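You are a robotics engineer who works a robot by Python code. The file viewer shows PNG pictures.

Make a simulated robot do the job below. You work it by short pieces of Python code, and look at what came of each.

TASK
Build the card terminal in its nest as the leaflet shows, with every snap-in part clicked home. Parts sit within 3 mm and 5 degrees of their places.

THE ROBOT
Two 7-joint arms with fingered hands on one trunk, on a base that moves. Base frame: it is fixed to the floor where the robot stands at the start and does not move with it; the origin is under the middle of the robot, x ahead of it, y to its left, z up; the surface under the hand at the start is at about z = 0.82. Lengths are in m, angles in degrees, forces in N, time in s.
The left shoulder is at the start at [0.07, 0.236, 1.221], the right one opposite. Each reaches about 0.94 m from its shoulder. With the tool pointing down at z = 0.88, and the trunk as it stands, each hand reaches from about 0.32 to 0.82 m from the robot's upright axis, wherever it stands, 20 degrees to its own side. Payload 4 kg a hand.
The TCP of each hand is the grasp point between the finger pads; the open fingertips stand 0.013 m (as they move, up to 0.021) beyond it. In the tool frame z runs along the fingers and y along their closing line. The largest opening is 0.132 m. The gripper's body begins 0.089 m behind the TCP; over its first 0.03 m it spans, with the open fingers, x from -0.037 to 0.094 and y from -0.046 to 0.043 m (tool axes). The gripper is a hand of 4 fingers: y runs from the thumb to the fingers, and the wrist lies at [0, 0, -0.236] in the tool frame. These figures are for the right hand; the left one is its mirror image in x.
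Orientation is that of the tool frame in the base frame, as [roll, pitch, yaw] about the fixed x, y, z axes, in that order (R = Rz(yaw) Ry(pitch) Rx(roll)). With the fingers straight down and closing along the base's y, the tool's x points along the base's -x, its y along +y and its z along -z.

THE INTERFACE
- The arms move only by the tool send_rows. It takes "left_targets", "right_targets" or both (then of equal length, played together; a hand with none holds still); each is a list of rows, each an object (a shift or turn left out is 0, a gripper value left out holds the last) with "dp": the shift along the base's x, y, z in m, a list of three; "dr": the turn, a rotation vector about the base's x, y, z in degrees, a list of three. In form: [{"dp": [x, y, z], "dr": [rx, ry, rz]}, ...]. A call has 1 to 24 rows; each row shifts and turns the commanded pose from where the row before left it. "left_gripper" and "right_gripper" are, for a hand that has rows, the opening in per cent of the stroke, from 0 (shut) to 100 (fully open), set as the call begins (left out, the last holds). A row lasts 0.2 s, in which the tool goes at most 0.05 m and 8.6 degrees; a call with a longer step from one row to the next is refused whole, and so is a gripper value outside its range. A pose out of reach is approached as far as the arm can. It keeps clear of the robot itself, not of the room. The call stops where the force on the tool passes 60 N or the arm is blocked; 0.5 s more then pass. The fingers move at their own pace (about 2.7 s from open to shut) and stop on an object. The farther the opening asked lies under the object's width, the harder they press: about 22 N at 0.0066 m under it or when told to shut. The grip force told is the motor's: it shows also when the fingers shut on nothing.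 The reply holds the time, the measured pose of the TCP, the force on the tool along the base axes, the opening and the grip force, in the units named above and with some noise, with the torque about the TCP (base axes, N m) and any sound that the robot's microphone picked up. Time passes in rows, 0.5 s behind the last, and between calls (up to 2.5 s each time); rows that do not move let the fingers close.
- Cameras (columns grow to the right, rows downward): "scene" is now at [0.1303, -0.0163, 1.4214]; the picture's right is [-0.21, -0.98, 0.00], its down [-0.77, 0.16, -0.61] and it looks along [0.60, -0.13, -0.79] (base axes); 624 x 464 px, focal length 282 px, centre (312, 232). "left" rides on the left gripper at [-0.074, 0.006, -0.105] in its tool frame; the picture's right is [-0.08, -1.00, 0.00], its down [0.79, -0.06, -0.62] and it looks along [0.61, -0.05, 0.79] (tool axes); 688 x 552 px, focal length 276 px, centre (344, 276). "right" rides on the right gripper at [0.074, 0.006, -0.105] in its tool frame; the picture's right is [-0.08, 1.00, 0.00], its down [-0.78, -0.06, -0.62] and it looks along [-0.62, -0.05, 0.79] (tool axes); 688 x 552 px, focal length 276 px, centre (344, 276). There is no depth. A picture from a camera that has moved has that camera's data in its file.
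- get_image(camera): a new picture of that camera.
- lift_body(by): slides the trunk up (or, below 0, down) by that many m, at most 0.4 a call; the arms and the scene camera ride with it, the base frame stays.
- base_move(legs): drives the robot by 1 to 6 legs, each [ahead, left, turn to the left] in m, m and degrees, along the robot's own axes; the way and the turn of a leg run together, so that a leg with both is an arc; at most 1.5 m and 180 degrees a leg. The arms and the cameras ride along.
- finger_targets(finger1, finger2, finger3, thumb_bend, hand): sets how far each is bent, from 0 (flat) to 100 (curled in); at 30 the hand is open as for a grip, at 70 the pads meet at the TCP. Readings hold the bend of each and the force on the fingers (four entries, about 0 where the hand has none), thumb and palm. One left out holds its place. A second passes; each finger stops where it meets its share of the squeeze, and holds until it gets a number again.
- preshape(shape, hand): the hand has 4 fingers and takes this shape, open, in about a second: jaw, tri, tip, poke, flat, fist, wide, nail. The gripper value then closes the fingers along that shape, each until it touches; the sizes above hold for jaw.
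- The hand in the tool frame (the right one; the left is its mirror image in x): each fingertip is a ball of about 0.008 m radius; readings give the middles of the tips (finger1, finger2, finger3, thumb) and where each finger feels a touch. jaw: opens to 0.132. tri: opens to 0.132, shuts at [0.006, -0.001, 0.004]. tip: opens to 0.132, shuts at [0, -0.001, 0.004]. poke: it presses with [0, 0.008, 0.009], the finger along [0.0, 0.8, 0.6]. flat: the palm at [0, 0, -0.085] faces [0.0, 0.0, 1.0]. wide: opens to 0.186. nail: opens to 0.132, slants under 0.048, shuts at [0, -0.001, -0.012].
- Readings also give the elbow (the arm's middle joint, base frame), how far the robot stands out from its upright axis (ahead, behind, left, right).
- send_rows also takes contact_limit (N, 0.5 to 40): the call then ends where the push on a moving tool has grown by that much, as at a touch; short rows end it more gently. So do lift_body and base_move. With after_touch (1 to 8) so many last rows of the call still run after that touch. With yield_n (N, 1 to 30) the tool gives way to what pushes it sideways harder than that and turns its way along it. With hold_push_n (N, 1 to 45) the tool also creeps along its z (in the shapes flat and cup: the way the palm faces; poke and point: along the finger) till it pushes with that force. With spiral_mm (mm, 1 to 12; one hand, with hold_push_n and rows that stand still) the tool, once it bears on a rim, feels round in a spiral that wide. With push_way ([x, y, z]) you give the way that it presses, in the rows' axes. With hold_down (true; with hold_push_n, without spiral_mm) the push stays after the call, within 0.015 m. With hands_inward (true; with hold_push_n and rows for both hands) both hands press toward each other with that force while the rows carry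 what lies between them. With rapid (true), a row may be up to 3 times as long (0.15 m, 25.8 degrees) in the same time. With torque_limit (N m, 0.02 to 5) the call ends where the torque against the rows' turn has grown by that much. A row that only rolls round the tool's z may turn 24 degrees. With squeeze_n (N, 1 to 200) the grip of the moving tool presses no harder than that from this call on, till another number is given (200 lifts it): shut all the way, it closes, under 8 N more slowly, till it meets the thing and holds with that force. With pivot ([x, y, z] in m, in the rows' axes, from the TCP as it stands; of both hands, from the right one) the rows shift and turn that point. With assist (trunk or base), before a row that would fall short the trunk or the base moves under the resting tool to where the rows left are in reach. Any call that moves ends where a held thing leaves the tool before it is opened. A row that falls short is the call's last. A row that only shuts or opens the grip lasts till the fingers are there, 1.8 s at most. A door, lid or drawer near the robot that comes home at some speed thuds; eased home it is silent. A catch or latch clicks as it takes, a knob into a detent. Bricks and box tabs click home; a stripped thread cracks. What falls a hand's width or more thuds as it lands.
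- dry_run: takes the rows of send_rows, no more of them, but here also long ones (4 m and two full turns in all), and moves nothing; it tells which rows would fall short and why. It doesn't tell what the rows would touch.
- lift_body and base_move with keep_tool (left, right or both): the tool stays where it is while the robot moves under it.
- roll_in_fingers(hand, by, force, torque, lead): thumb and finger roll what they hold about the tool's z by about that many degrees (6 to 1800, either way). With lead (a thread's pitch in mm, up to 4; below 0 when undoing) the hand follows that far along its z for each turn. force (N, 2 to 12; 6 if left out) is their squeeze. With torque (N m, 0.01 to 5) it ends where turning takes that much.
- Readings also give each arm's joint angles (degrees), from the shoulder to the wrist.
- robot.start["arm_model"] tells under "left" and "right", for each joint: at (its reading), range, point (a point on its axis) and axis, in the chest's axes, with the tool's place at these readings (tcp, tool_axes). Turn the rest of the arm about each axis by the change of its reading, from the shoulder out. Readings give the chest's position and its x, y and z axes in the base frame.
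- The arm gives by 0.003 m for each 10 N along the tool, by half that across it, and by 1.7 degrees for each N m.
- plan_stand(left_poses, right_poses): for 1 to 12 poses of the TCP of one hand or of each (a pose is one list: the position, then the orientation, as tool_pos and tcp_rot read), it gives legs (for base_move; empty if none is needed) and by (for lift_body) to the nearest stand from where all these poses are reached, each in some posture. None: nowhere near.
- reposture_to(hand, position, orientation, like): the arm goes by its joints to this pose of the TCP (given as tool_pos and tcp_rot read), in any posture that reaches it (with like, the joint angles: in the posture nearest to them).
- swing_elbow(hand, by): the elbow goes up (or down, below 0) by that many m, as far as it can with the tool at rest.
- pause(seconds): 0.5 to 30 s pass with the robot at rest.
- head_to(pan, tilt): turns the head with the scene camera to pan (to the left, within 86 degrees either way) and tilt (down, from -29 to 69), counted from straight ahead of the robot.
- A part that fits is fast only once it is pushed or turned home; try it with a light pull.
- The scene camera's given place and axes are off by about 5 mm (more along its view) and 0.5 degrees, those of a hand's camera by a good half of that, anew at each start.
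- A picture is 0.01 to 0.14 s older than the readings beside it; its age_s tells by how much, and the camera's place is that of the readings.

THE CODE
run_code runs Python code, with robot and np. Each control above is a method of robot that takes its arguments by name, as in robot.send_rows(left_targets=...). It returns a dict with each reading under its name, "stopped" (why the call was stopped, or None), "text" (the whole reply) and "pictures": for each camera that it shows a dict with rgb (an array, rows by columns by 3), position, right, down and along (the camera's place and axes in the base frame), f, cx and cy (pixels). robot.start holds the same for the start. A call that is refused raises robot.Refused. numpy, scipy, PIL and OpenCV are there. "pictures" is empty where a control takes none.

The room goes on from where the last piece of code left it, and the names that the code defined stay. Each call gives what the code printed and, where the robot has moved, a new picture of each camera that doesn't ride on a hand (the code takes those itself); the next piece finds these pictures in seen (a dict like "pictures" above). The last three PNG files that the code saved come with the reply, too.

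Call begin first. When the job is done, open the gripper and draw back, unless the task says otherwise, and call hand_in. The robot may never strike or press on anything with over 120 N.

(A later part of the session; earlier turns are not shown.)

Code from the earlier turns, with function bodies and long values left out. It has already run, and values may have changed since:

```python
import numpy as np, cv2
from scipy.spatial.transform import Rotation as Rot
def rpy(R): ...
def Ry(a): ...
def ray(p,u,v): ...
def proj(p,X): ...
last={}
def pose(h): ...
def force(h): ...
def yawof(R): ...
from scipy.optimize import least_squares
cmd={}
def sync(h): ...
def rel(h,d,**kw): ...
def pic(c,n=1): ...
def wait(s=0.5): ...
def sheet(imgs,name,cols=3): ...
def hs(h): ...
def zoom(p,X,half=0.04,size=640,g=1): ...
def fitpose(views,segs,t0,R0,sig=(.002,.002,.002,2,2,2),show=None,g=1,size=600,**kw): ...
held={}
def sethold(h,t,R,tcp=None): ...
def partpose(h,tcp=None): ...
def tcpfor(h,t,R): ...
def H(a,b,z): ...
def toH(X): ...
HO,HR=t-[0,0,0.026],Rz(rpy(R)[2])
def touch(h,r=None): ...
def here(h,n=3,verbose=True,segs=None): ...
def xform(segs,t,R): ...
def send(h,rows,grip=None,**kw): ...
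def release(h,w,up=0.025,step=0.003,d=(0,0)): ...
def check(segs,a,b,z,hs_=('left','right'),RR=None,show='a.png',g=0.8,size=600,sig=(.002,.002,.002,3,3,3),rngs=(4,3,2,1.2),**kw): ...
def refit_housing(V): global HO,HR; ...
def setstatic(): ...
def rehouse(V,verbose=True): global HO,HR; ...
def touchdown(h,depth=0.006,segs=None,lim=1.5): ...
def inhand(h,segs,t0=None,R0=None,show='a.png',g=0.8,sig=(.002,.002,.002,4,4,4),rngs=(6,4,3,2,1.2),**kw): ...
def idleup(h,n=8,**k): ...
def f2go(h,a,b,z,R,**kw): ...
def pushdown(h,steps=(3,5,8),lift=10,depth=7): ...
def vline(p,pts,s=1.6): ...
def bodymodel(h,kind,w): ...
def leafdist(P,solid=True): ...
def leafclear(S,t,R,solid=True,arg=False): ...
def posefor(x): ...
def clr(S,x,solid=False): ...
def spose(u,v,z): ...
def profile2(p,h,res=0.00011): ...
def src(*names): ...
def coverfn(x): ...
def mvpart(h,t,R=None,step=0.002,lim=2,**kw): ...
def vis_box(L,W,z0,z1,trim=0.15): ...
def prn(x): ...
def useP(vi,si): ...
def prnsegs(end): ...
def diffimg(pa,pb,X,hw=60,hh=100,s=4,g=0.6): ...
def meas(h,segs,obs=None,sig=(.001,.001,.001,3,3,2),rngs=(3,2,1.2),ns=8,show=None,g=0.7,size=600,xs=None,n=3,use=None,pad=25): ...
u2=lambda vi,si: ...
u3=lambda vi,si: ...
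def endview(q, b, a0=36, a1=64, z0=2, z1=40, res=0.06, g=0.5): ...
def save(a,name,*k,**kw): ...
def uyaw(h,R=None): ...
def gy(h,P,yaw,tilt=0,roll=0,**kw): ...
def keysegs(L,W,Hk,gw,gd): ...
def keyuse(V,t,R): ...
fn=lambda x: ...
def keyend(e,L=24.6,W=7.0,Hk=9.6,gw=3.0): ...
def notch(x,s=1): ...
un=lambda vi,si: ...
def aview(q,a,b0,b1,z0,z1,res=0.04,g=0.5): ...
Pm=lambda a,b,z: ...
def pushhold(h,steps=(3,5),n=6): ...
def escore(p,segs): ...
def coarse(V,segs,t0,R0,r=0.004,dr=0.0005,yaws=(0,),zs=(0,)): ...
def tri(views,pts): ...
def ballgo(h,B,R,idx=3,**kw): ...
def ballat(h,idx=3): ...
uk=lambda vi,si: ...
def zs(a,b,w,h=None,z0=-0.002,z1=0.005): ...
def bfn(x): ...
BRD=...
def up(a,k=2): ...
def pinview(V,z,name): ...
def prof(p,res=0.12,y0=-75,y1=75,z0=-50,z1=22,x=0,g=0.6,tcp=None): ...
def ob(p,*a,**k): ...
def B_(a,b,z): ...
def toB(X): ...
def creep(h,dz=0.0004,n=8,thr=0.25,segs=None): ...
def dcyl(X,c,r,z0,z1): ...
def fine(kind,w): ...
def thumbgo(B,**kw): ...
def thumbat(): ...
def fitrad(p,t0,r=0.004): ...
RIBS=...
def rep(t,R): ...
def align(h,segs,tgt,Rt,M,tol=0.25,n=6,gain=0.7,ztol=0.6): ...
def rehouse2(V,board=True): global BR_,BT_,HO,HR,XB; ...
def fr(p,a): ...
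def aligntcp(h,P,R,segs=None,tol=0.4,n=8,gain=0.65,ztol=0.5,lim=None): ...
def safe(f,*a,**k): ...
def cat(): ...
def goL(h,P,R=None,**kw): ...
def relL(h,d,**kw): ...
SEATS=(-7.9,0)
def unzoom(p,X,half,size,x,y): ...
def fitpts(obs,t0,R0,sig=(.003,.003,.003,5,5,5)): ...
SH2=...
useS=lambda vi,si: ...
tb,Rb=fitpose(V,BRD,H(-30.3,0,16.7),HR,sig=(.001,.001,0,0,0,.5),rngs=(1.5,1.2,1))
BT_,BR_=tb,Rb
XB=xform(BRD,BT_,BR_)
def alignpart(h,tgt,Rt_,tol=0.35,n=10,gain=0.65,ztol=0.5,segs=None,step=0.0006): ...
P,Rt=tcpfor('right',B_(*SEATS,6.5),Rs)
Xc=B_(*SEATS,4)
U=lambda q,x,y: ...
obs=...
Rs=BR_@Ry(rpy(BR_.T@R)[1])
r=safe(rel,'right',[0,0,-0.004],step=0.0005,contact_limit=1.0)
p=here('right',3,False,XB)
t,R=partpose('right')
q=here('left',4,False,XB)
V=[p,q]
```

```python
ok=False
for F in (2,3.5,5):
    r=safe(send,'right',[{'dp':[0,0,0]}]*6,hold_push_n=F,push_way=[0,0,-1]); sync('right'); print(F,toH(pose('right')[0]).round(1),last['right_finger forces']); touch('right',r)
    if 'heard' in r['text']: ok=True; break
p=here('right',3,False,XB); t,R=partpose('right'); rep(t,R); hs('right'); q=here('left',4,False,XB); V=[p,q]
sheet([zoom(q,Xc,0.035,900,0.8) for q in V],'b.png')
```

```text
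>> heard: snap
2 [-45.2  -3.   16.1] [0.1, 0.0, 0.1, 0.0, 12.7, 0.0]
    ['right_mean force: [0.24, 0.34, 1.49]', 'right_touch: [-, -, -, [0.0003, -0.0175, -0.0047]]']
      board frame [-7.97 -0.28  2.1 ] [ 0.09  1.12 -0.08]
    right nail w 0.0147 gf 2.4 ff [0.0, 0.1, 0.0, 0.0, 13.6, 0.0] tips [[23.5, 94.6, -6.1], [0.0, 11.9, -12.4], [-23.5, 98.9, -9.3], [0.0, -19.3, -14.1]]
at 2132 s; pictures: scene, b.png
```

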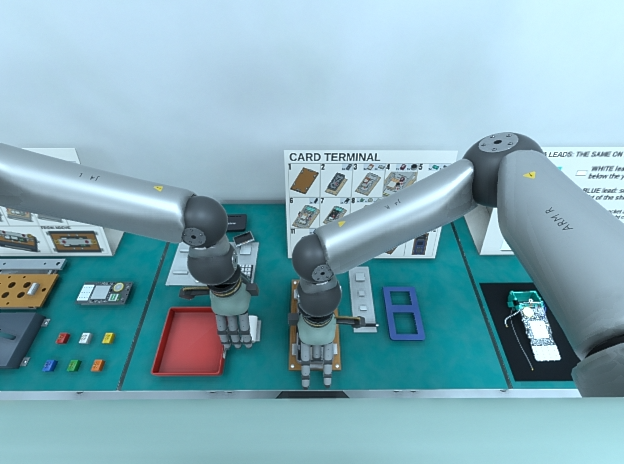

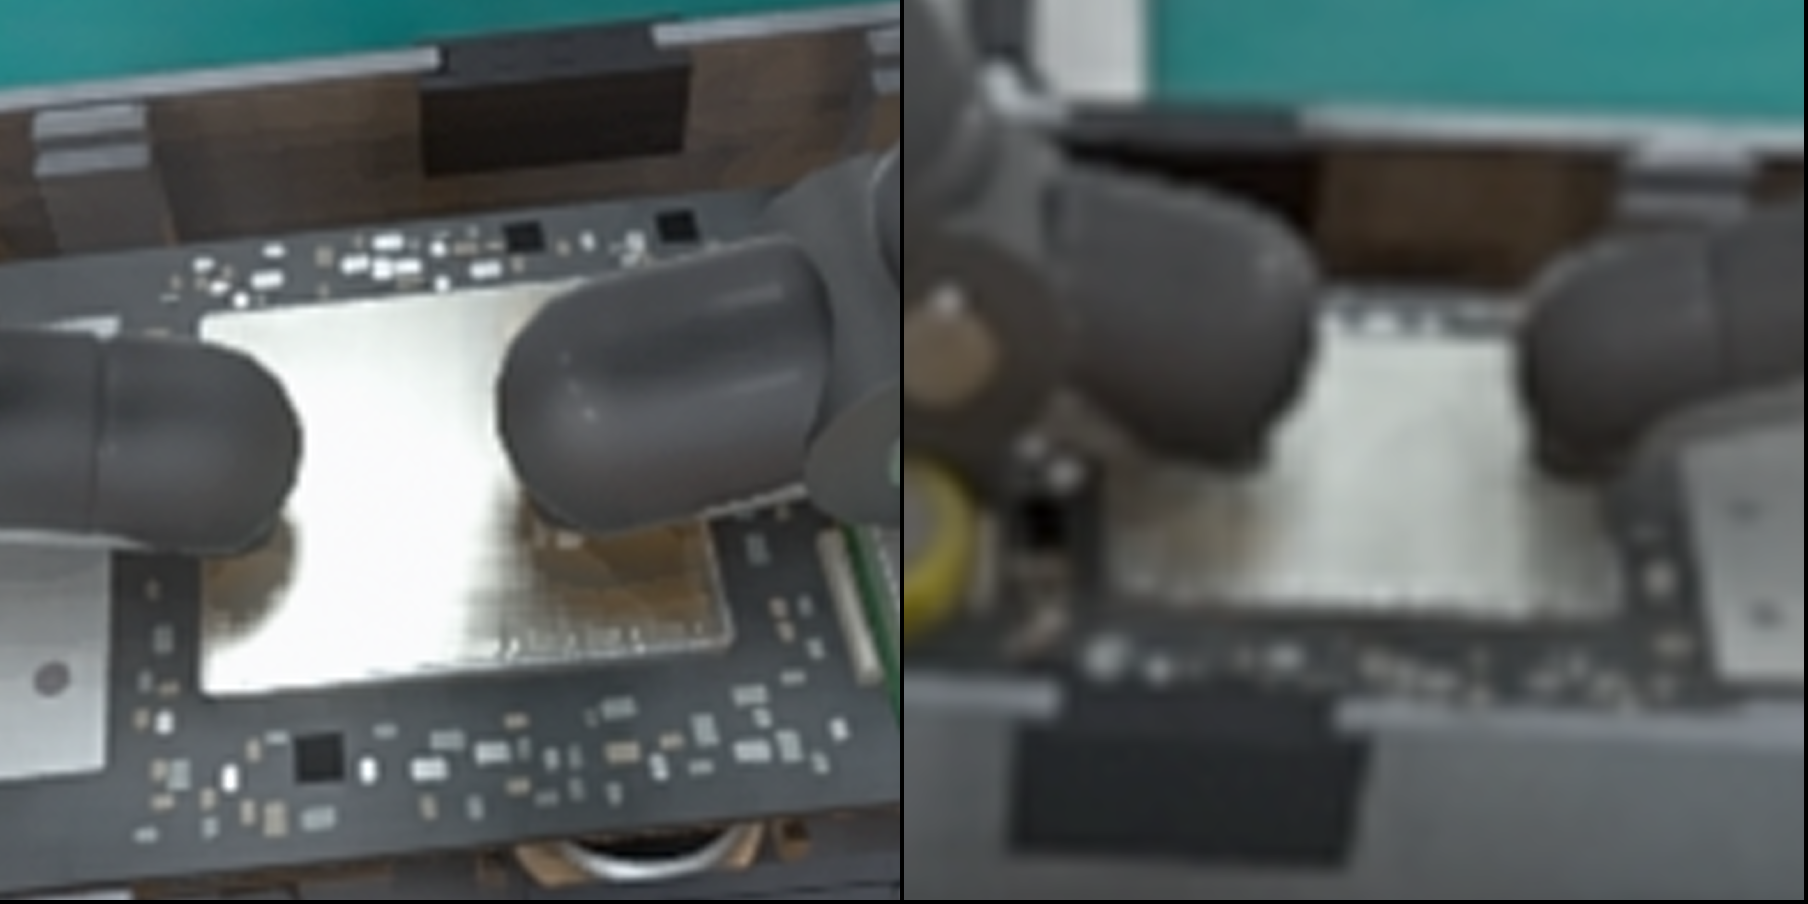

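```python
ims=[]; a0=toB(cmd['right'][0])
for k in range(5):
    r=safe(rel,'right',BR_@np.array([0.003,0.0002,0.00005]),step=0.0006,contact_limit=5,quiet=True); touch('right',r)
    p=here('right',2,False); print('moved',(toB(cmd['right'][0])-a0).round(1),last['right_finger forces']); touch('right'); ims.append(zoom(p,Xc,0.04,620,0.8))
    F=force('right')
    if last['right_finger forces'][4]<0.3 or np.linalg.norm(F)>7: break
sheet(ims,'a.png')
```

```text
['right_touch: [-, -, -, [-0.0004, -0.0171, -0.005]]']
moved [ 1.3 -0.2 -0.1] [0.1, 0.2, 0.0, 0.0, 16.5, 0.1]
    ['right_mean force: [-1.1, 0.36, 1.87]', 'right_touch: [-, -, -, [-0.0001, -0.0169, -0.0039]]']
   >> heard: pop
    ['right_touch: [-, [0.0004, 0.0096, -0.0041], -, [0.0014, -0.0168, -0.0055]]']
moved [ 5.3 -0.  -0.1] [0.0, 0.9, 0.0, 0.0, 7.7, 0.1]
    ['right_mean force: [-0.4, 0.01, 2.2]', 'right_touch: [-, [-0.0001, 0.0102, -0.0043], -, [0.0011, -0.0168, -0.0052]]']
    ['right_touch: [-, [-0.0006, 0.0104, -0.0041], -, [0.0017, -0.0157, -0.0052]]']
moved [ 8.7 -0.2  0.8] [0.0, 0.8, 0.0, 0.0, 7.8, 0.1]
    ['right_mean force: [-0.45, -0.2, 1.81]', 'right_touch: [-, [0.0009, 0.0101, -0.0038], -, [0.0008, -0.016, -0.0055]]']
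    ['right_touch: [-, [-0.0001, 0.0094, -0.0037], -, [0.0, -0.0171, -0.0059]]']
moved [10.9  0.2 -0.2] [0.1, 0.8, 0.0, 0.1, 8.3, 0.1]
    ['right_mean force: [-1.23, 0.91, 2.0]', 'right_touch: [-, [0.0003, 0.0092, -0.0036], -, [0.0005, -0.0172, -0.0067]]']
    ['right_touch: [-, [-0.0003, 0.0117, -0.0042], -, [0.0009, -0.0158, -0.0054]]']
moved [12.6  0.3 -0.3] [0.1, 1.4, 0.0, 0.0, 10.2, 0.0]
    ['right_mean force: [-4.35, -0.43, 2.8]', 'right_touch: [-, [0.0006, 0.0106, -0.0043], -, [0.0014, -0.0167, -0.0066]]']
at 2141 s; pictures: scene, a.png
```

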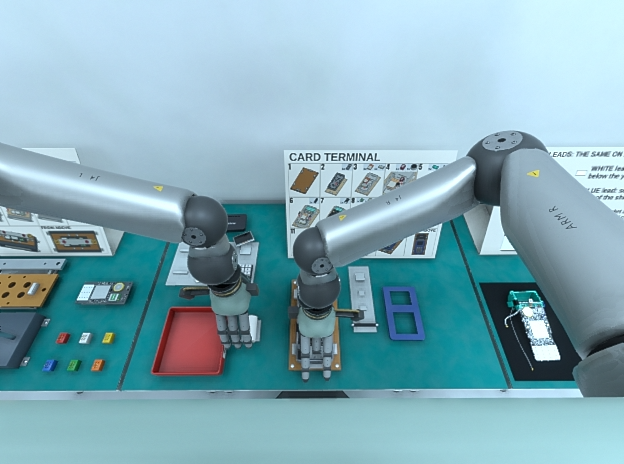

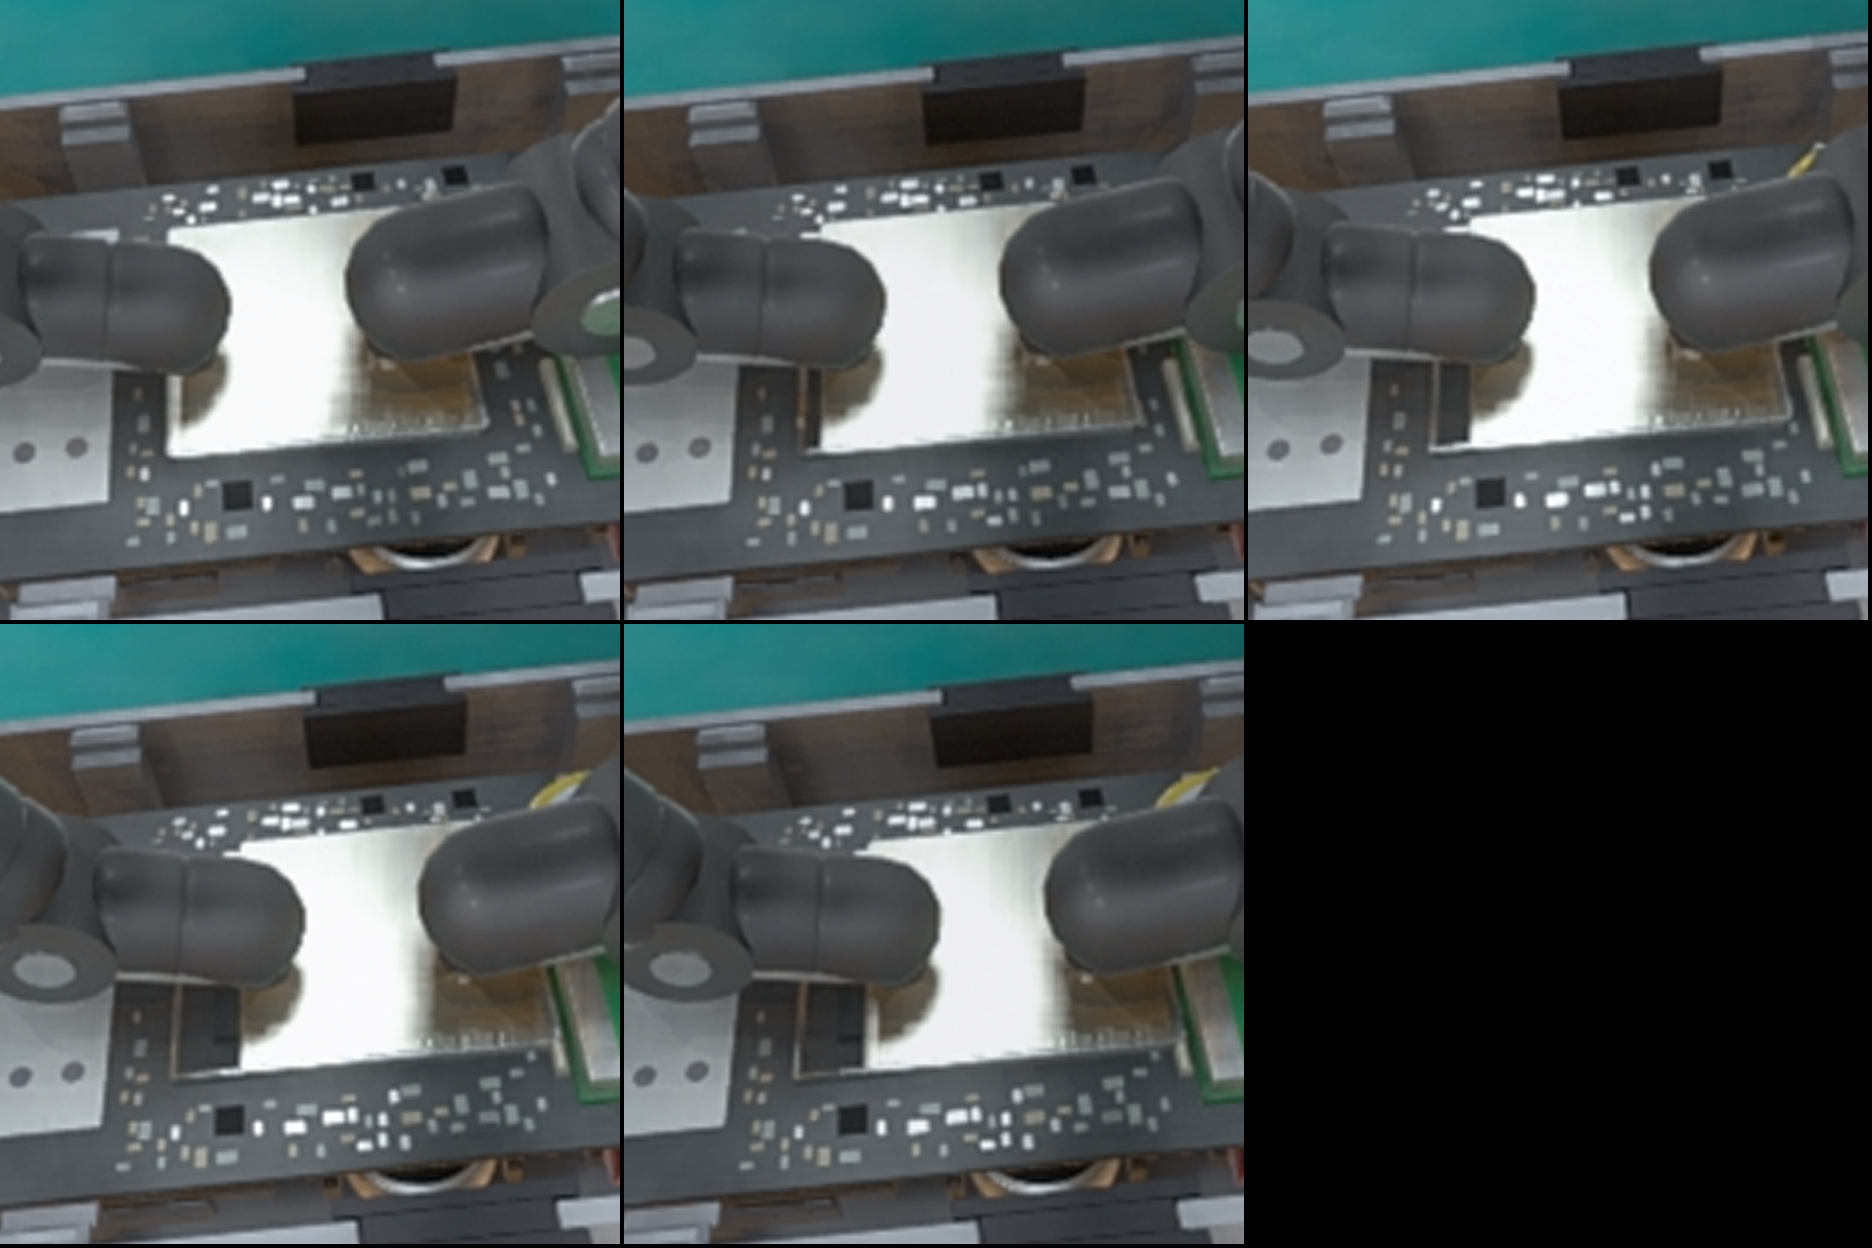

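```python
r=safe(rel,'right',BR_@np.array([-0.0025,0,0.0012]),step=0.0006,quiet=True); touch('right',r)
p=here('right',2,False); print((toB(cmd['right'][0])-a0).round(1),last['right_finger forces']); touch('right')
r=safe(rel,'right',BR_@np.array([0,0.002,0.0006]),step=0.0006,quiet=True); touch('right',r)
p=here('right',3,False); print((toB(cmd['right'][0])-a0).round(1),last['right_finger forces']); touch('right'); q=here('left',4,False); V=[p,q]
rehouse2(V,board=False); BT_,BR_=fitpose(V,BRD[:0]+[s for s in BRD if s[0][0]<-0.028]+xform(RIBS,np.zeros(3),np.eye(3))[2:4],H(-29.6,0,16.7),HR,sig=(.001,.001,0,0,0,.3),rngs=(2,1.5,1.2,1)); print(toH(BT_)); XB=xform([s for s in BRD if s[0][0]<-0.028],BT_,BR_)
t,R=partpose('right'); rep(t,R)
Xc=B_(2,0,4); sheet([zoom(q,Xc,0.04,900,0.8) for q in V],'b.png')
```

```text
>> stopped in row 5 (right hand): the held thing left the tool; the commanded pose is now the measured one
   (lost)
    ['right_touch: [-, -, -, [0.0035, -0.0137, -0.0039]]']
[12.7  1.4  2.2] [0.0, 0.2, 0.1, 0.0, 3.0, 0.0]
    ['right_mean force: [0.5, -0.08, 1.22]', 'right_touch: [-, -, -, [0.0012, -0.0117, -0.0041]]']
    ['right_touch: [-, -, -, [0.0043, -0.0132, -0.0024]]']
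[13.8  2.5 -0.1] [0.0, 0.0, 0.0, 0.0, 0.9, 0.1]
    ['right_mean force: [0.33, 0.13, 0.71]', 'right_touch: [-, -, -, [0.0033, -0.0127, -0.003]]']
pose [0.5898 0.0695 0.8293] [ 0.    0.   -0.08] moved [-0.05  0.05  0.  ] [0.   0.   0.24]
pose [0.5602 0.0699 0.846 ] [ 0.    0.   -0.21] moved [0.08 0.43 0.  ] [ 0.    0.   -0.13]
[-29.5196   0.4262  16.7   ]
      board frame [3.36 1.37 3.29] [0.21 1.22 0.33]
at 2146 s; pictures: scene, b.png
```

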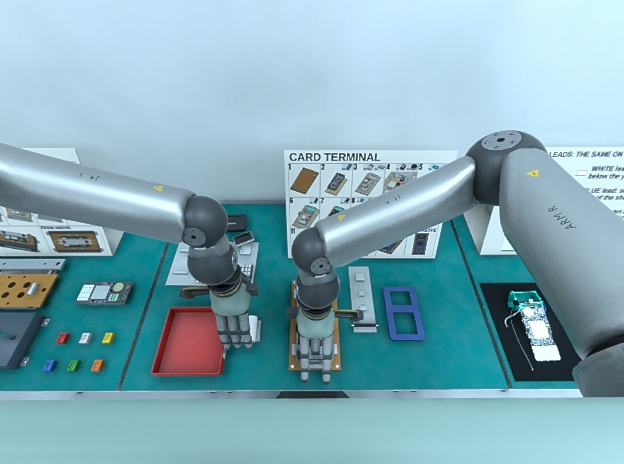

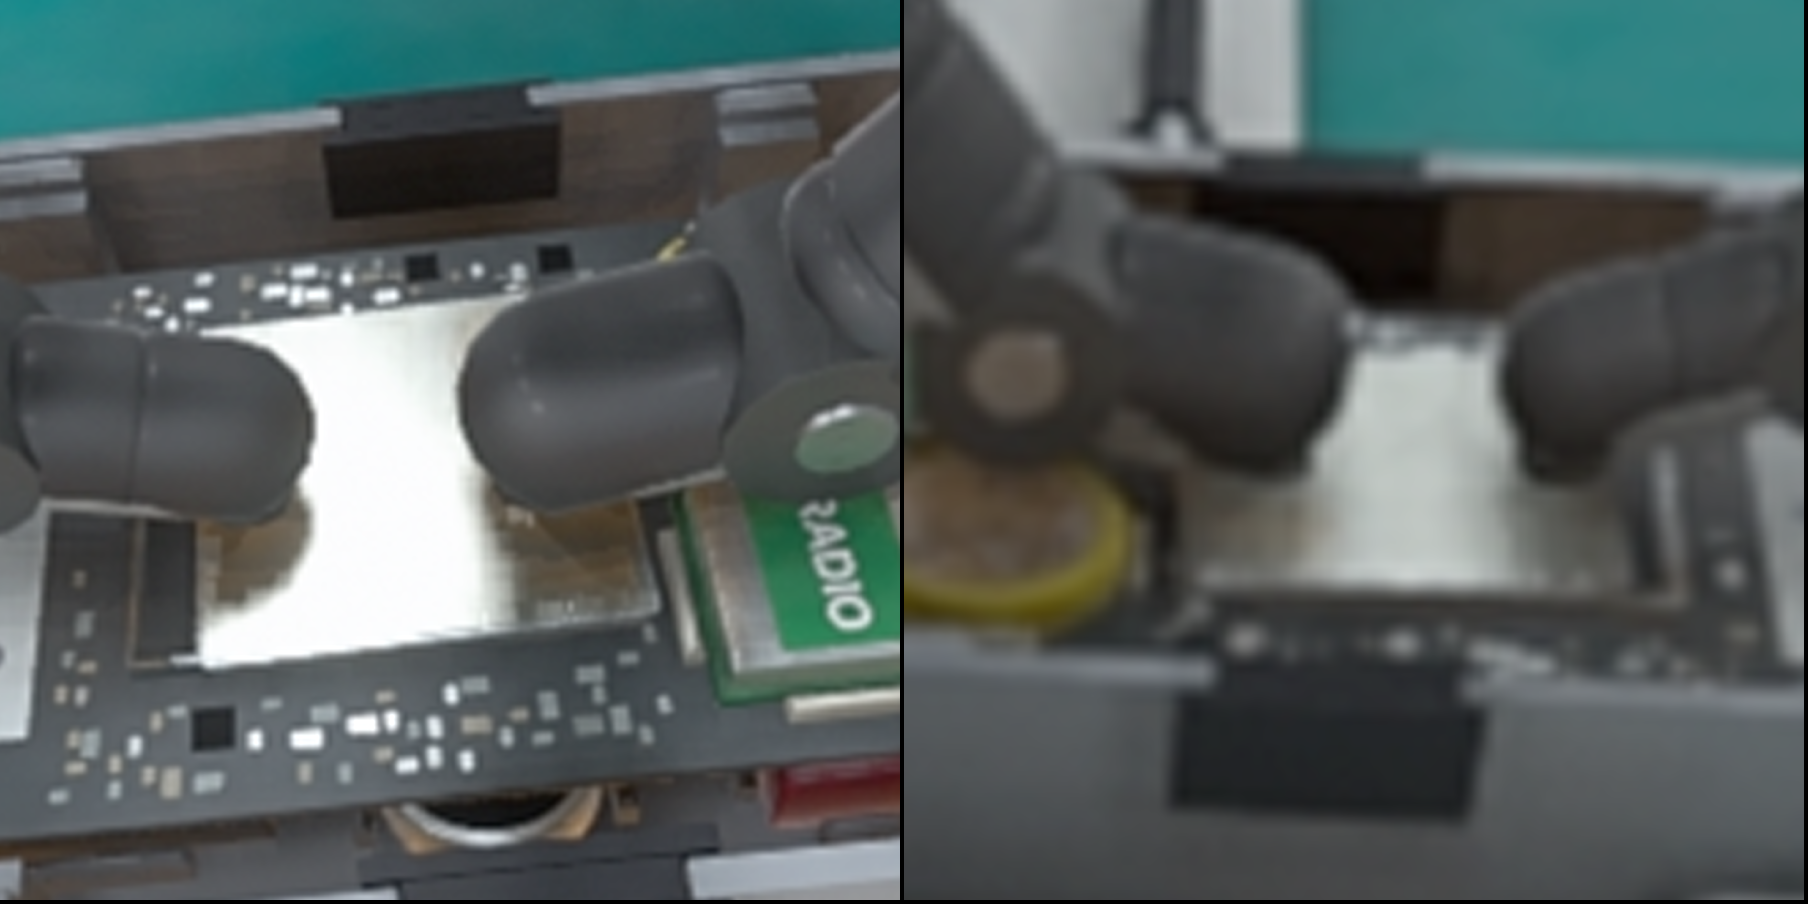

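```python
r=relL('right',[0,0,0.0035],step=0.0006); hs('right'); touch('right')
p=here('right',3,False,XB); q=here('left',4,False,XB); V=[p,q]; print((toB(cmd['right'][0])-a0).round(1)); hs('right')
sheet([zoom(q,Xc,0.04,900,0.8) for q in V],'b.png')
```

```text
right nail w 0.0114 gf 0.0 ff [0.0, 0.0, 0.1, 0.0, 0.5, 0.1] tips [[22.8, 103.1, -11.7], [-0.1, 13.8, -10.9], [-23.5, 98.9, -9.3], [0.5, -15.3, -11.7]]
    ['right_touch: [-, -, -, [0.0001, -0.0147, -0.0043]]']
[11.1  1.8  4.6]
    right nail w 0.0122 gf 0.1 ff [0.1, 0.1, 0.1, 0.1, 0.6, 0.0] tips [[22.8, 103.1, -11.7], [-0.1, 13.8, -10.9], [-23.5, 98.9, -9.3], [0.3, -16.2, -13.0]]
at 2149 s; pictures: scene, b.png
```

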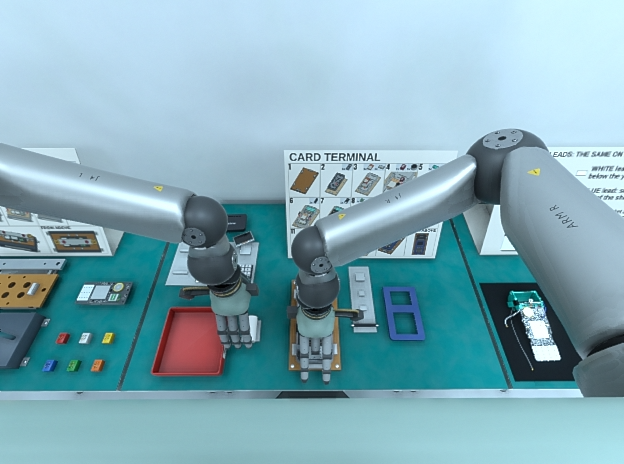

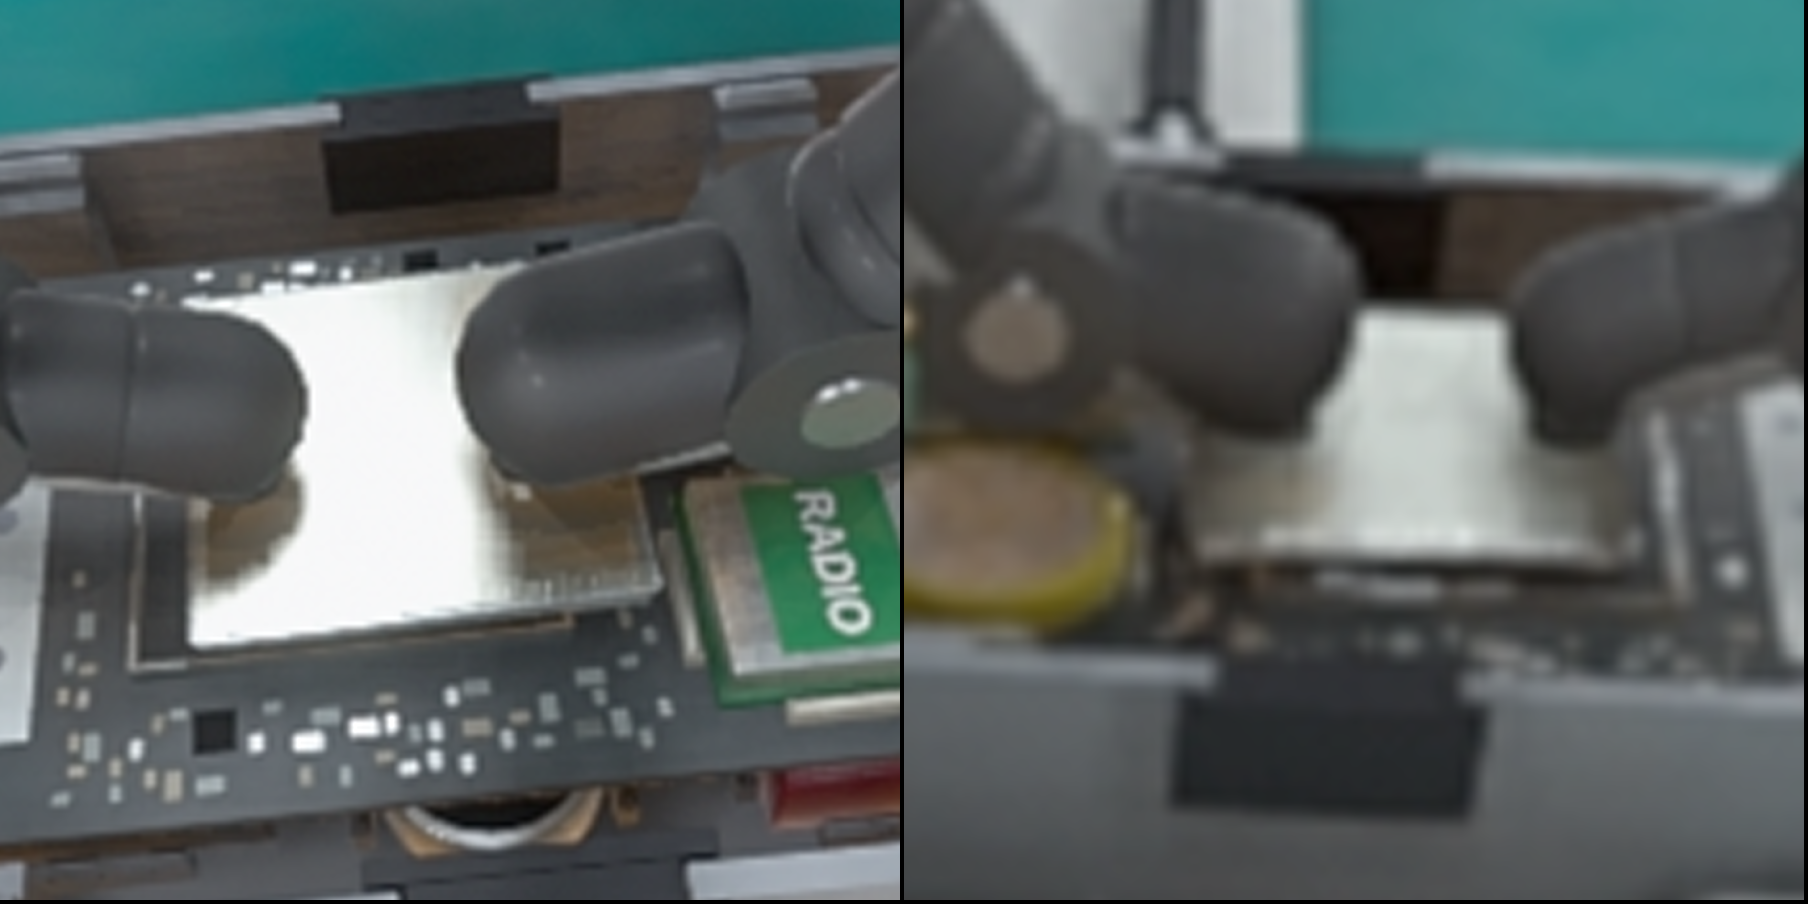

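```python
U=lambda q,x,y:unzoom(q,Xc,0.04,900,x,y)
obs=[(V[0],(-19.1,18,0),U(V[0],183,301)),(V[0],(-19.1,-18,0),U(V[0],190,645)),(V[0],(19.1,-18,0),U(V[0],661,583)),(V[1],(19.1,18,0),U(V[1],293,543)),(V[1],(-19.1,18,0),U(V[1],728,547))]
t,R=fitpts(obs,B_(-2,1,7),BR_,sig=(.002,.002,.002,3,3,3)); rep(t,R); sethold('right',t,R); print(held['right'][0]*1e3,yawof(cmd['right'][1]))
print('fence corners',[toB(q['position']+ray(q,*uv)*((BT_[2]+0.002-q['position'][2])/ray(q,*uv)[2])).round(1) for q,uv in [(V[0],U(V[0],132,668)),(V[0],U(V[0],570,622))]])
```

```text
resid px [ 0.5  -0.09 -0.02  0.1  -0.11 -0.07  1.3   0.2  -0.63 -0.3 ]
      board frame [-1.93  0.73  6.15] [1.19 0.39 2.25]
[-1.2535 -2.0617 -2.3747] [ 3.8146 -0.6283 90.1831]
fence corners [array([-25.8, -17.6,   2. ]), array([ 10.4, -17.2,   2. ])]
at 2149 s; pictures: none, as the robot has not moved
```

```python
Rs=BR_@Ry(0.2)
P,Rt=tcpfor('right',B_(-7.8,0,6),Rs); goL('right',P,Rt,step=0.001,rstep=1)
p=alignpart('right',B_(-7.8,0,4.5),Rs,segs=XB,tol=0.3); print(yawof(cmd['right'][1]))
heard=False
for k in range(10):
    r=safe(rel,'right',[0,0,-0.0004],quiet=True); p=here('right',2,False,XB); t,R=partpose('right')
    print(toB(t).round(2),last['right_finger forces'],[l for l in last['text'].split('\n') if 'right_mean' in l or 'right_touch' in l])
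    if 'heard' in r['text'] or 'heard' in last['text']: heard=True; break
    if last['right_finger forces'][4]>4: break
q=here('left',4,False,XB); V=[p,q]; Xc=B_(*SEATS,4); sheet([zoom(q,Xc,0.035,900,0.8) for q in V],'b.png')
```

```text
part err [-0.15  0.07 -0.28] after 2 [-0.32 -0.07 -0.15] [0.1, 0.1, 0.0, 0.1, 0.5, 0.0]
[ 3.5018  0.8789 87.7897]
[-7.9   0.05  4.25] [0.1, 0.2, 0.0, 0.0, 1.1, 0.0] ['right_mean force: [-0.19, 0.14, -0.09]', 'right_touch: [-, -, -, [0.0004, -0.0123, -0.0042]]']
[-7.93  0.07  4.24] [0.1, 0.1, 0.1, 0.0, 0.7, 0.0] ['right_mean force: [0.09, -0.37, 0.56]', 'right_touch: [-, -, -, [0.0003, -0.0159, -0.0041]]']
[-7.23 -0.69  5.  ] [0.0, 0.0, 0.0, 0.1, 1.1, 0.0] ['right_mean force: [0.12, -0.51, -0.28]', 'right_touch: [-, -, -, [0.0024, -0.0167, -0.0035]]']
[-7.99  0.39  3.06] [0.0, 0.1, 0.0, 0.0, 0.9, 0.0] ['right_mean force: [0.1, 0.14, 0.13]', 'right_touch: [-, -, -, [0.0005, -0.016, -0.0043]]']
[-8.08  0.27  2.49] [0.1, 0.1, 0.0, 0.0, 1.2, 0.0] ['right_mean force: [-0.37, 0.29, 0.28]', 'right_touch: [-, -, -, [-0.0017, -0.0156, -0.0036]]']
[-7.93  0.19  2.46] [0.0, 0.0, 0.0, 0.0, 1.3, 0.0] ['right_mean force: [-0.1, 0.0, 0.54]', 'right_touch: [-, -, -, [-0.001, -0.0142, -0.0046]]']
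[-8.12  0.1   2.16] [0.0, 0.4, 0.0, 0.1, 2.8, 0.0] ['right_mean force: [-0.06, 0.45, 1.02]', 'right_touch: [-, [0.0014, 0.0093, -0.0034], -, [-0.0022, -0.0137, -0.0037]]']
[-8.11  0.41  2.15] [0.0, 0.1, 0.0, 0.1, 3.7, 0.0] ['right_mean force: [0.28, -0.26, 2.36]', 'right_touch: [-, -, -, [-0.0043, -0.0142, -0.0037]]']
[-7.93  0.38  2.08] [0.1, 0.4, 0.1, 0.0, 6.5, 0.1] ['right_mean force: [0.77, 0.03, 3.69]', 'right_touch: [-, [0.0016, 0.0094, -0.0028], -, [-0.0028, -0.0141, -0.0045]]']
at 2163 s; pictures: scene, b.png
```

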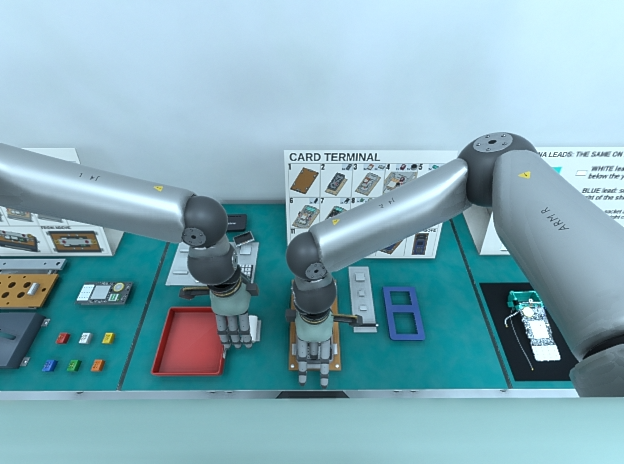

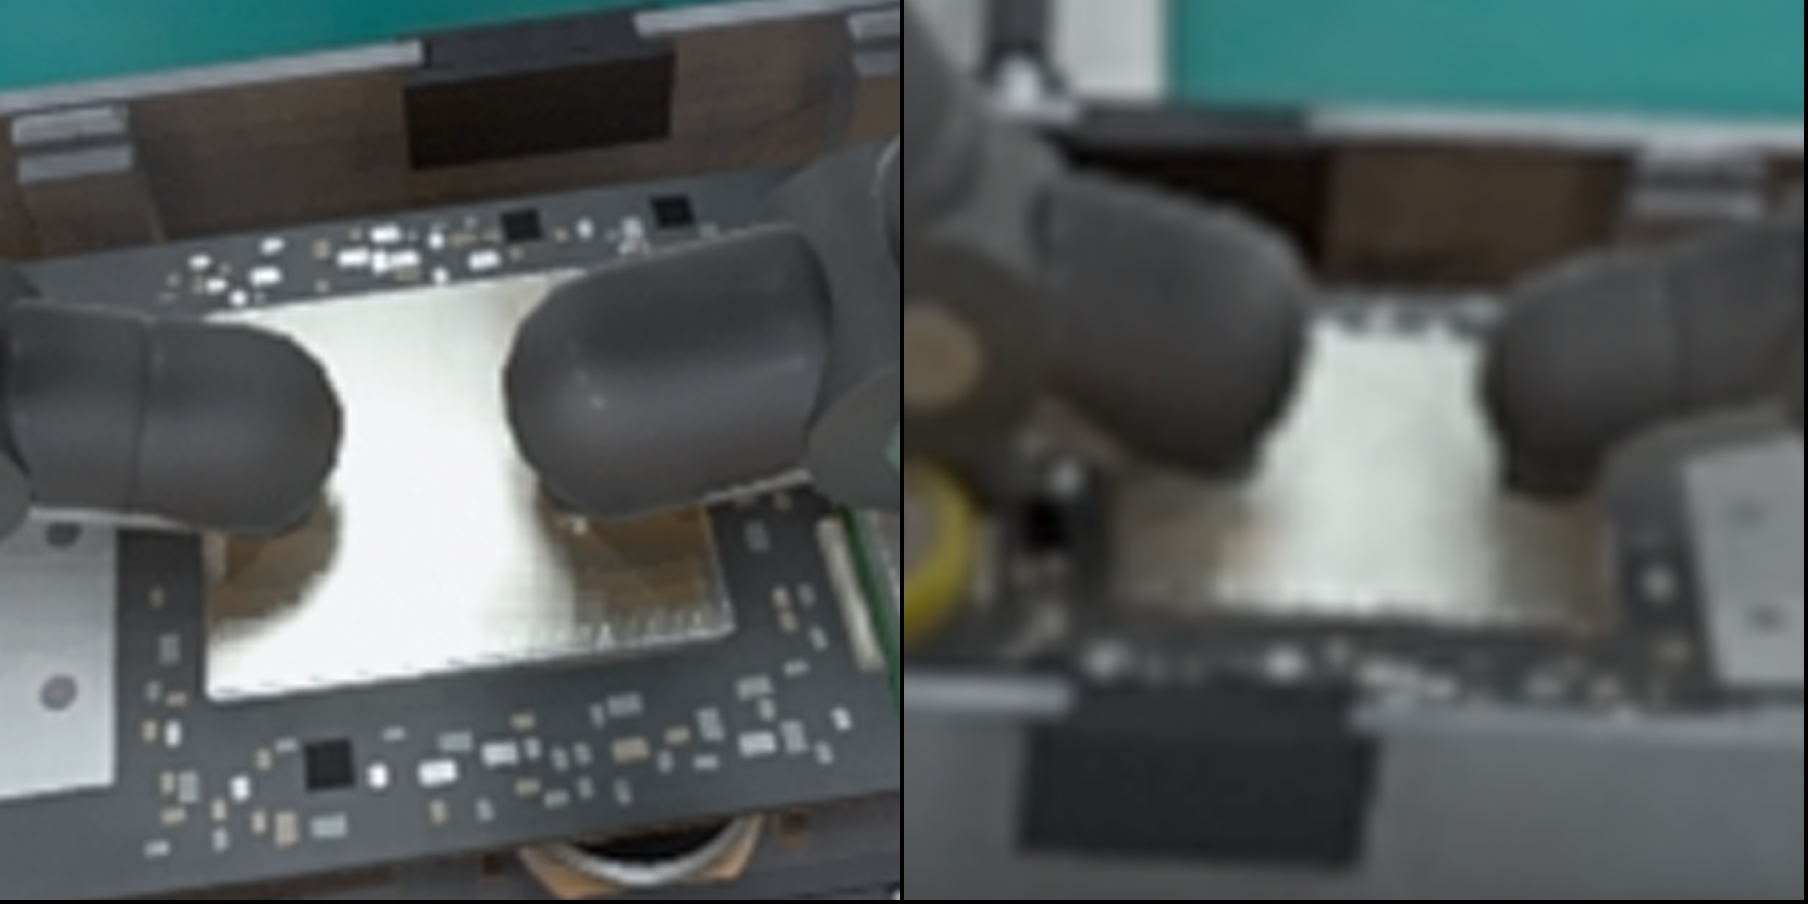

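```python
def rollabout(h,deg,Ct,dz=0,**kw):
    p0,R0=cmd[h]; C=p0+R0@np.array(Ct); R1=Rot.from_rotvec(-R0[:,0]*deg,degrees=True).as_matrix()@R0
    return goL(h,C+[0,0,dz]-R1@np.array(Ct),R1,**kw)
def stat():
    t,R=partpose('right'); print(toB(t).round(2),yawof(cmd['right'][1]).round(1),last['right_finger forces'],'w',last['right_grip_width'],[l for l in last['text'].split('\n') if 'right_mean' in l or 'right_touch' in l])
for k in range(3):
    r=rollabout('right',-1.0,[0,-0.014,-0.004],dz=0.00015,rstep=0.3,step=0.0005); p=here('right',2,False,XB); stat()
    if 'heard' in r['text'] or 'heard' in last['text'] or last['right_finger forces'][1]>2.5: break
save(zoom(p,Xc,0.035,900,0.8),'b.png')
```

```text
>> heard: snap
[-8.13  0.48  2.01] [ 2.4  0.6 87.9] [0.1, 2.4, 0.1, 0.1, 16.9, 0.1] w 0.0122 ['right_mean force: [-0.67, 0.14, 4.27]', 'right_touch: [-, [-0.0008, 0.0107, -0.0027], -, [-0.0009, -0.0132, -0.0036]]']
at 2164 s; pictures: scene, b.png
```

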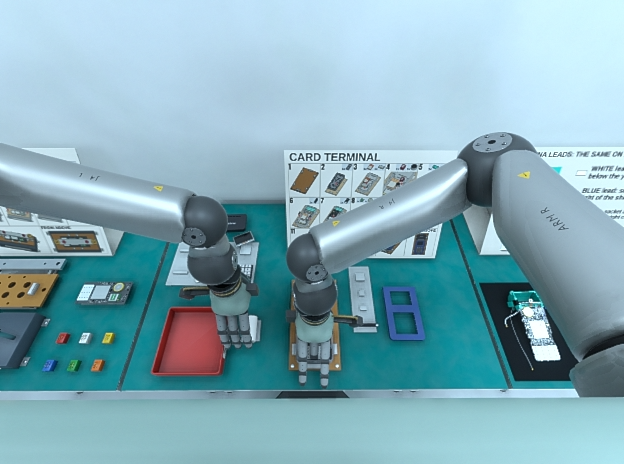

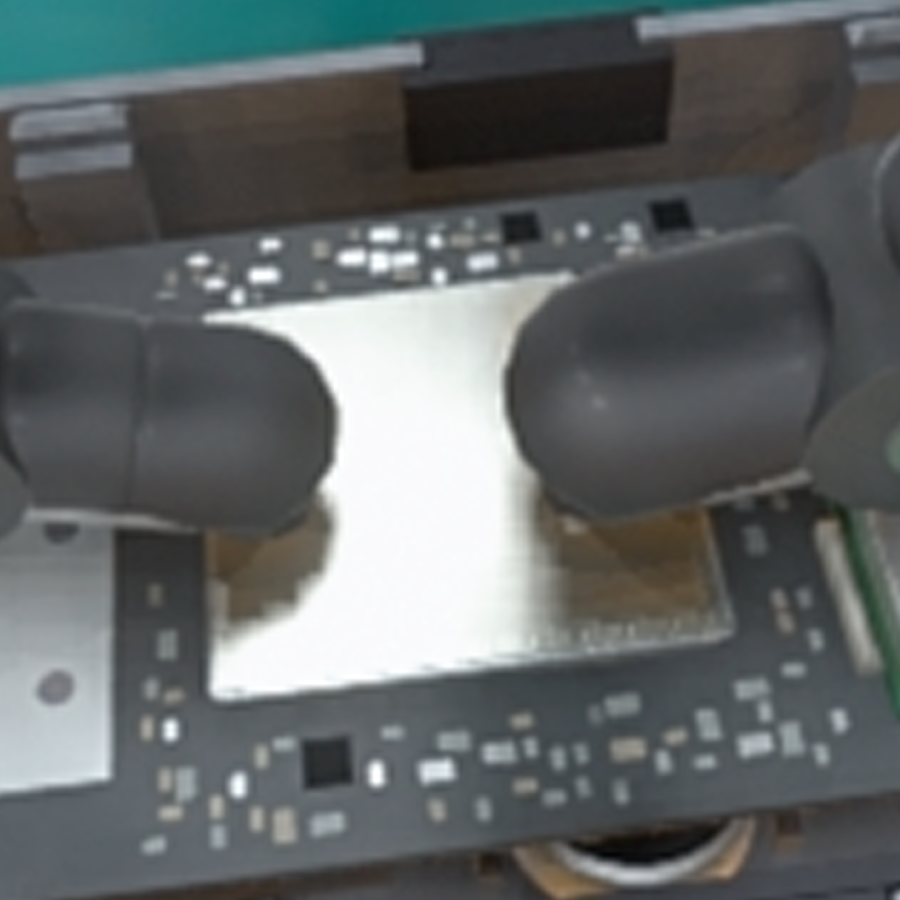

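```python
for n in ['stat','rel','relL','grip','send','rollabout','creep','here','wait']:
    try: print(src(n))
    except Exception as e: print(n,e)
stat()
```

```text
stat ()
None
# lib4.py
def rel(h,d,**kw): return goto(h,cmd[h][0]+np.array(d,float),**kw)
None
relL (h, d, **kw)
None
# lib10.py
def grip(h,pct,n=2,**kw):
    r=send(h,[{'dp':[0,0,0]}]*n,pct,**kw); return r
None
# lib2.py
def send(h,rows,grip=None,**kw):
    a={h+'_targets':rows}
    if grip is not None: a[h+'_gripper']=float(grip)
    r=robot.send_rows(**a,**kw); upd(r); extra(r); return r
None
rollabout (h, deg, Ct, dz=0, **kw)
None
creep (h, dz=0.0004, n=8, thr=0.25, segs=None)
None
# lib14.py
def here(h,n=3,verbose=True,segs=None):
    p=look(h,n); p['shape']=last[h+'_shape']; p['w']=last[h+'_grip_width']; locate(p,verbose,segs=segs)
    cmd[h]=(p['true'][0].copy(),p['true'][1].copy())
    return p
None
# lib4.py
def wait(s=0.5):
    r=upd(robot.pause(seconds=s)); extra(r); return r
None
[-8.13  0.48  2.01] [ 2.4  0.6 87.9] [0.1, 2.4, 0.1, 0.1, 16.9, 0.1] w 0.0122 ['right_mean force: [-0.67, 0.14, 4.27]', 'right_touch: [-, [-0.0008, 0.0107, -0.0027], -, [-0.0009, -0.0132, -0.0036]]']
at 2164 s; pictures: none, as the robot has not moved
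```

```python
import inspect
pr=pic('right',3); pl=pic('left',3)
Xc=B_(-8,0.5,2)
save(np.hstack([zoom(pr,Xc,0.04,700),zoom(pl,Xc,0.05,700)]),'a.png',1)
print(held['right'])
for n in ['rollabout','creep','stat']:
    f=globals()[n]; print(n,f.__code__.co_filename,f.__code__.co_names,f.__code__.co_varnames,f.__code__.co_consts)
```

```text
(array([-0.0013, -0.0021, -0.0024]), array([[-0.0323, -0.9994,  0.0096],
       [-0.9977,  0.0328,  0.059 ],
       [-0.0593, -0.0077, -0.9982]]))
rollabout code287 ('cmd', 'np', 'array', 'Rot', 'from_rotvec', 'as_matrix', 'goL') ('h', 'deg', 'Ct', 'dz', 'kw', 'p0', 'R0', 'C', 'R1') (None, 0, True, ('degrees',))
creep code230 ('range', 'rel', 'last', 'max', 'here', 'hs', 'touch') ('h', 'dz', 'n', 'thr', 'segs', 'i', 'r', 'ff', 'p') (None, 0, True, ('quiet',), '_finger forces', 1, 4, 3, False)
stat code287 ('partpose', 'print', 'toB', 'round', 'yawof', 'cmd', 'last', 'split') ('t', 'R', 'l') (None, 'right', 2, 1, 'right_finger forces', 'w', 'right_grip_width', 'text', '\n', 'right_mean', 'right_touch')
at 2164 s; pictures: a.png
```

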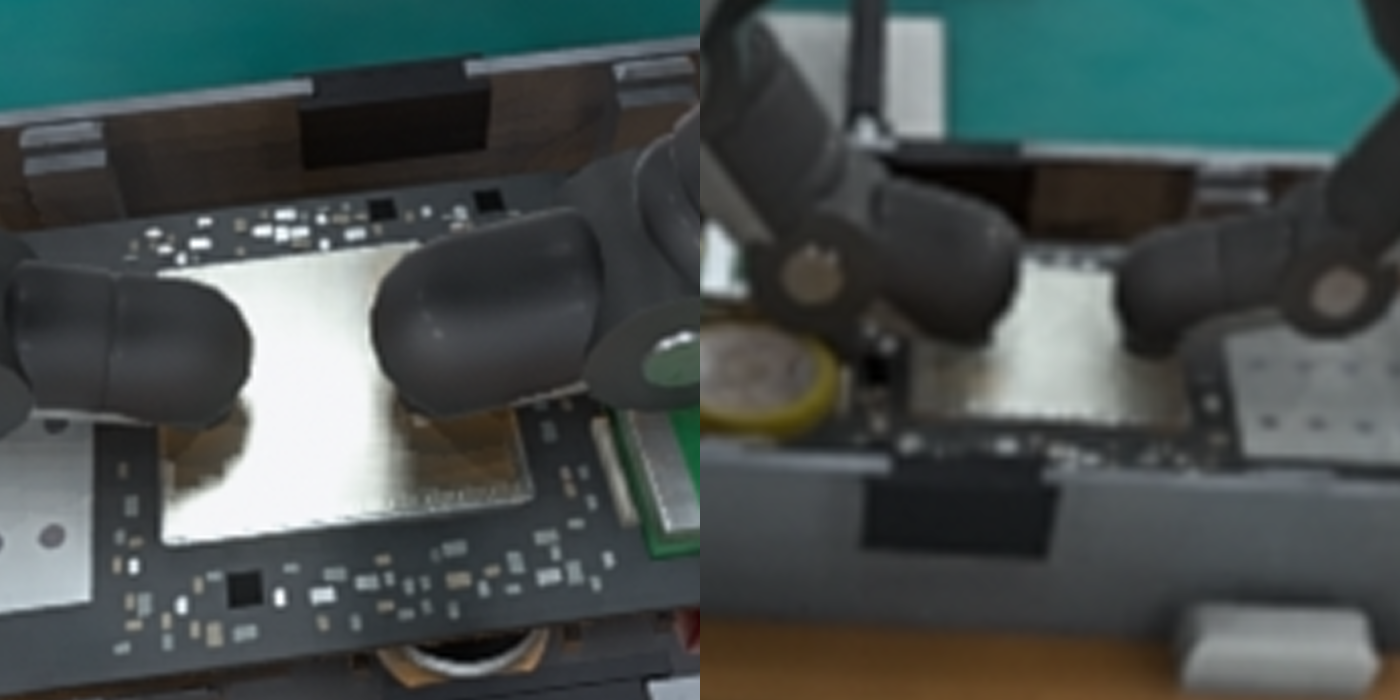

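```python
relL('right',[0,0,0.00025],quiet=True); wait(0.6); stat()
```

```text
Traceback (most recent call last):
  File "code291", line 1, in <module>
    relL('right',[0,0,0.00025],quiet=True); wait(0.6); stat()
    ~~~~^^^^^^^^^^^^^^^^^^^^^^^^^^^^^^^^^^
  File "code276", line 7, in relL
    def relL(h,d,**kw): return goL(h,cmd[h][0]+np.array(d,float),**kw)
                               ~~~^^^^^^^^^^^^^^^^^^^^^^^^^^^^^^^^^^^^
  File "code276", line 4, in goL
    try: return goto(h,P,R,quiet=True,**kw)
                ~~~~^^^^^^^^^^^^^^^^^^^^^^^
TypeError: goto() got multiple values for keyword argument 'quiet'
at 2164 s; pictures: none, as the robot has not moved
```

```python
relL('right',[0,0,0.00025]); wait(0.6); stat()
```

```text
>> heard: pop
[-8.13  0.48  2.26] [ 2.4  0.6 87.9] [0.1, 1.3, 0.0, 0.1, 5.5, 0.0] w 0.0121 ['right_mean force: [-0.71, 0.0, 3.27]', 'right_touch: [-, [-0.0032, 0.0088, -0.0031], -, [-0.0003, -0.0121, -0.0033]]']
at 2165 s; pictures: scene
```

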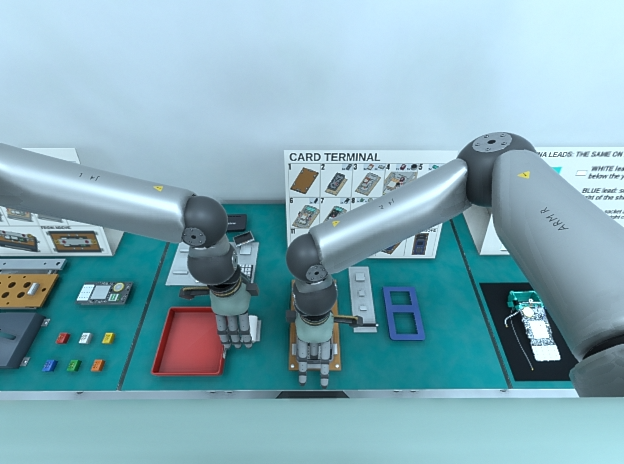

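```python
relL('right',[0,0,0.00015]); wait(0.6); stat()
rollabout('right',-0.6,[0,-0.013,-0.0033]); wait(0.6); stat()
```

```text
[-8.13  0.48  2.41] [ 2.4  0.6 87.9] [0.1, 1.2, 0.0, 0.0, 5.7, 0.0] w 0.0123 ['right_mean force: [-0.69, -0.36, 3.51]', 'right_touch: [-, [-0.0034, 0.0095, -0.0029], -, [0.0, -0.0131, -0.004]]']
[-8.12  0.48  2.3 ] [ 1.8  0.6 87.9] [0.1, 1.4, 0.0, 0.0, 5.6, 0.0] w 0.0135 ['right_mean force: [-0.15, 0.31, 4.28]', 'right_touch: [-, [-0.0026, 0.0106, -0.0032], -, [0.0007, -0.0122, -0.0043]]']
at 2168 s; pictures: scene
```

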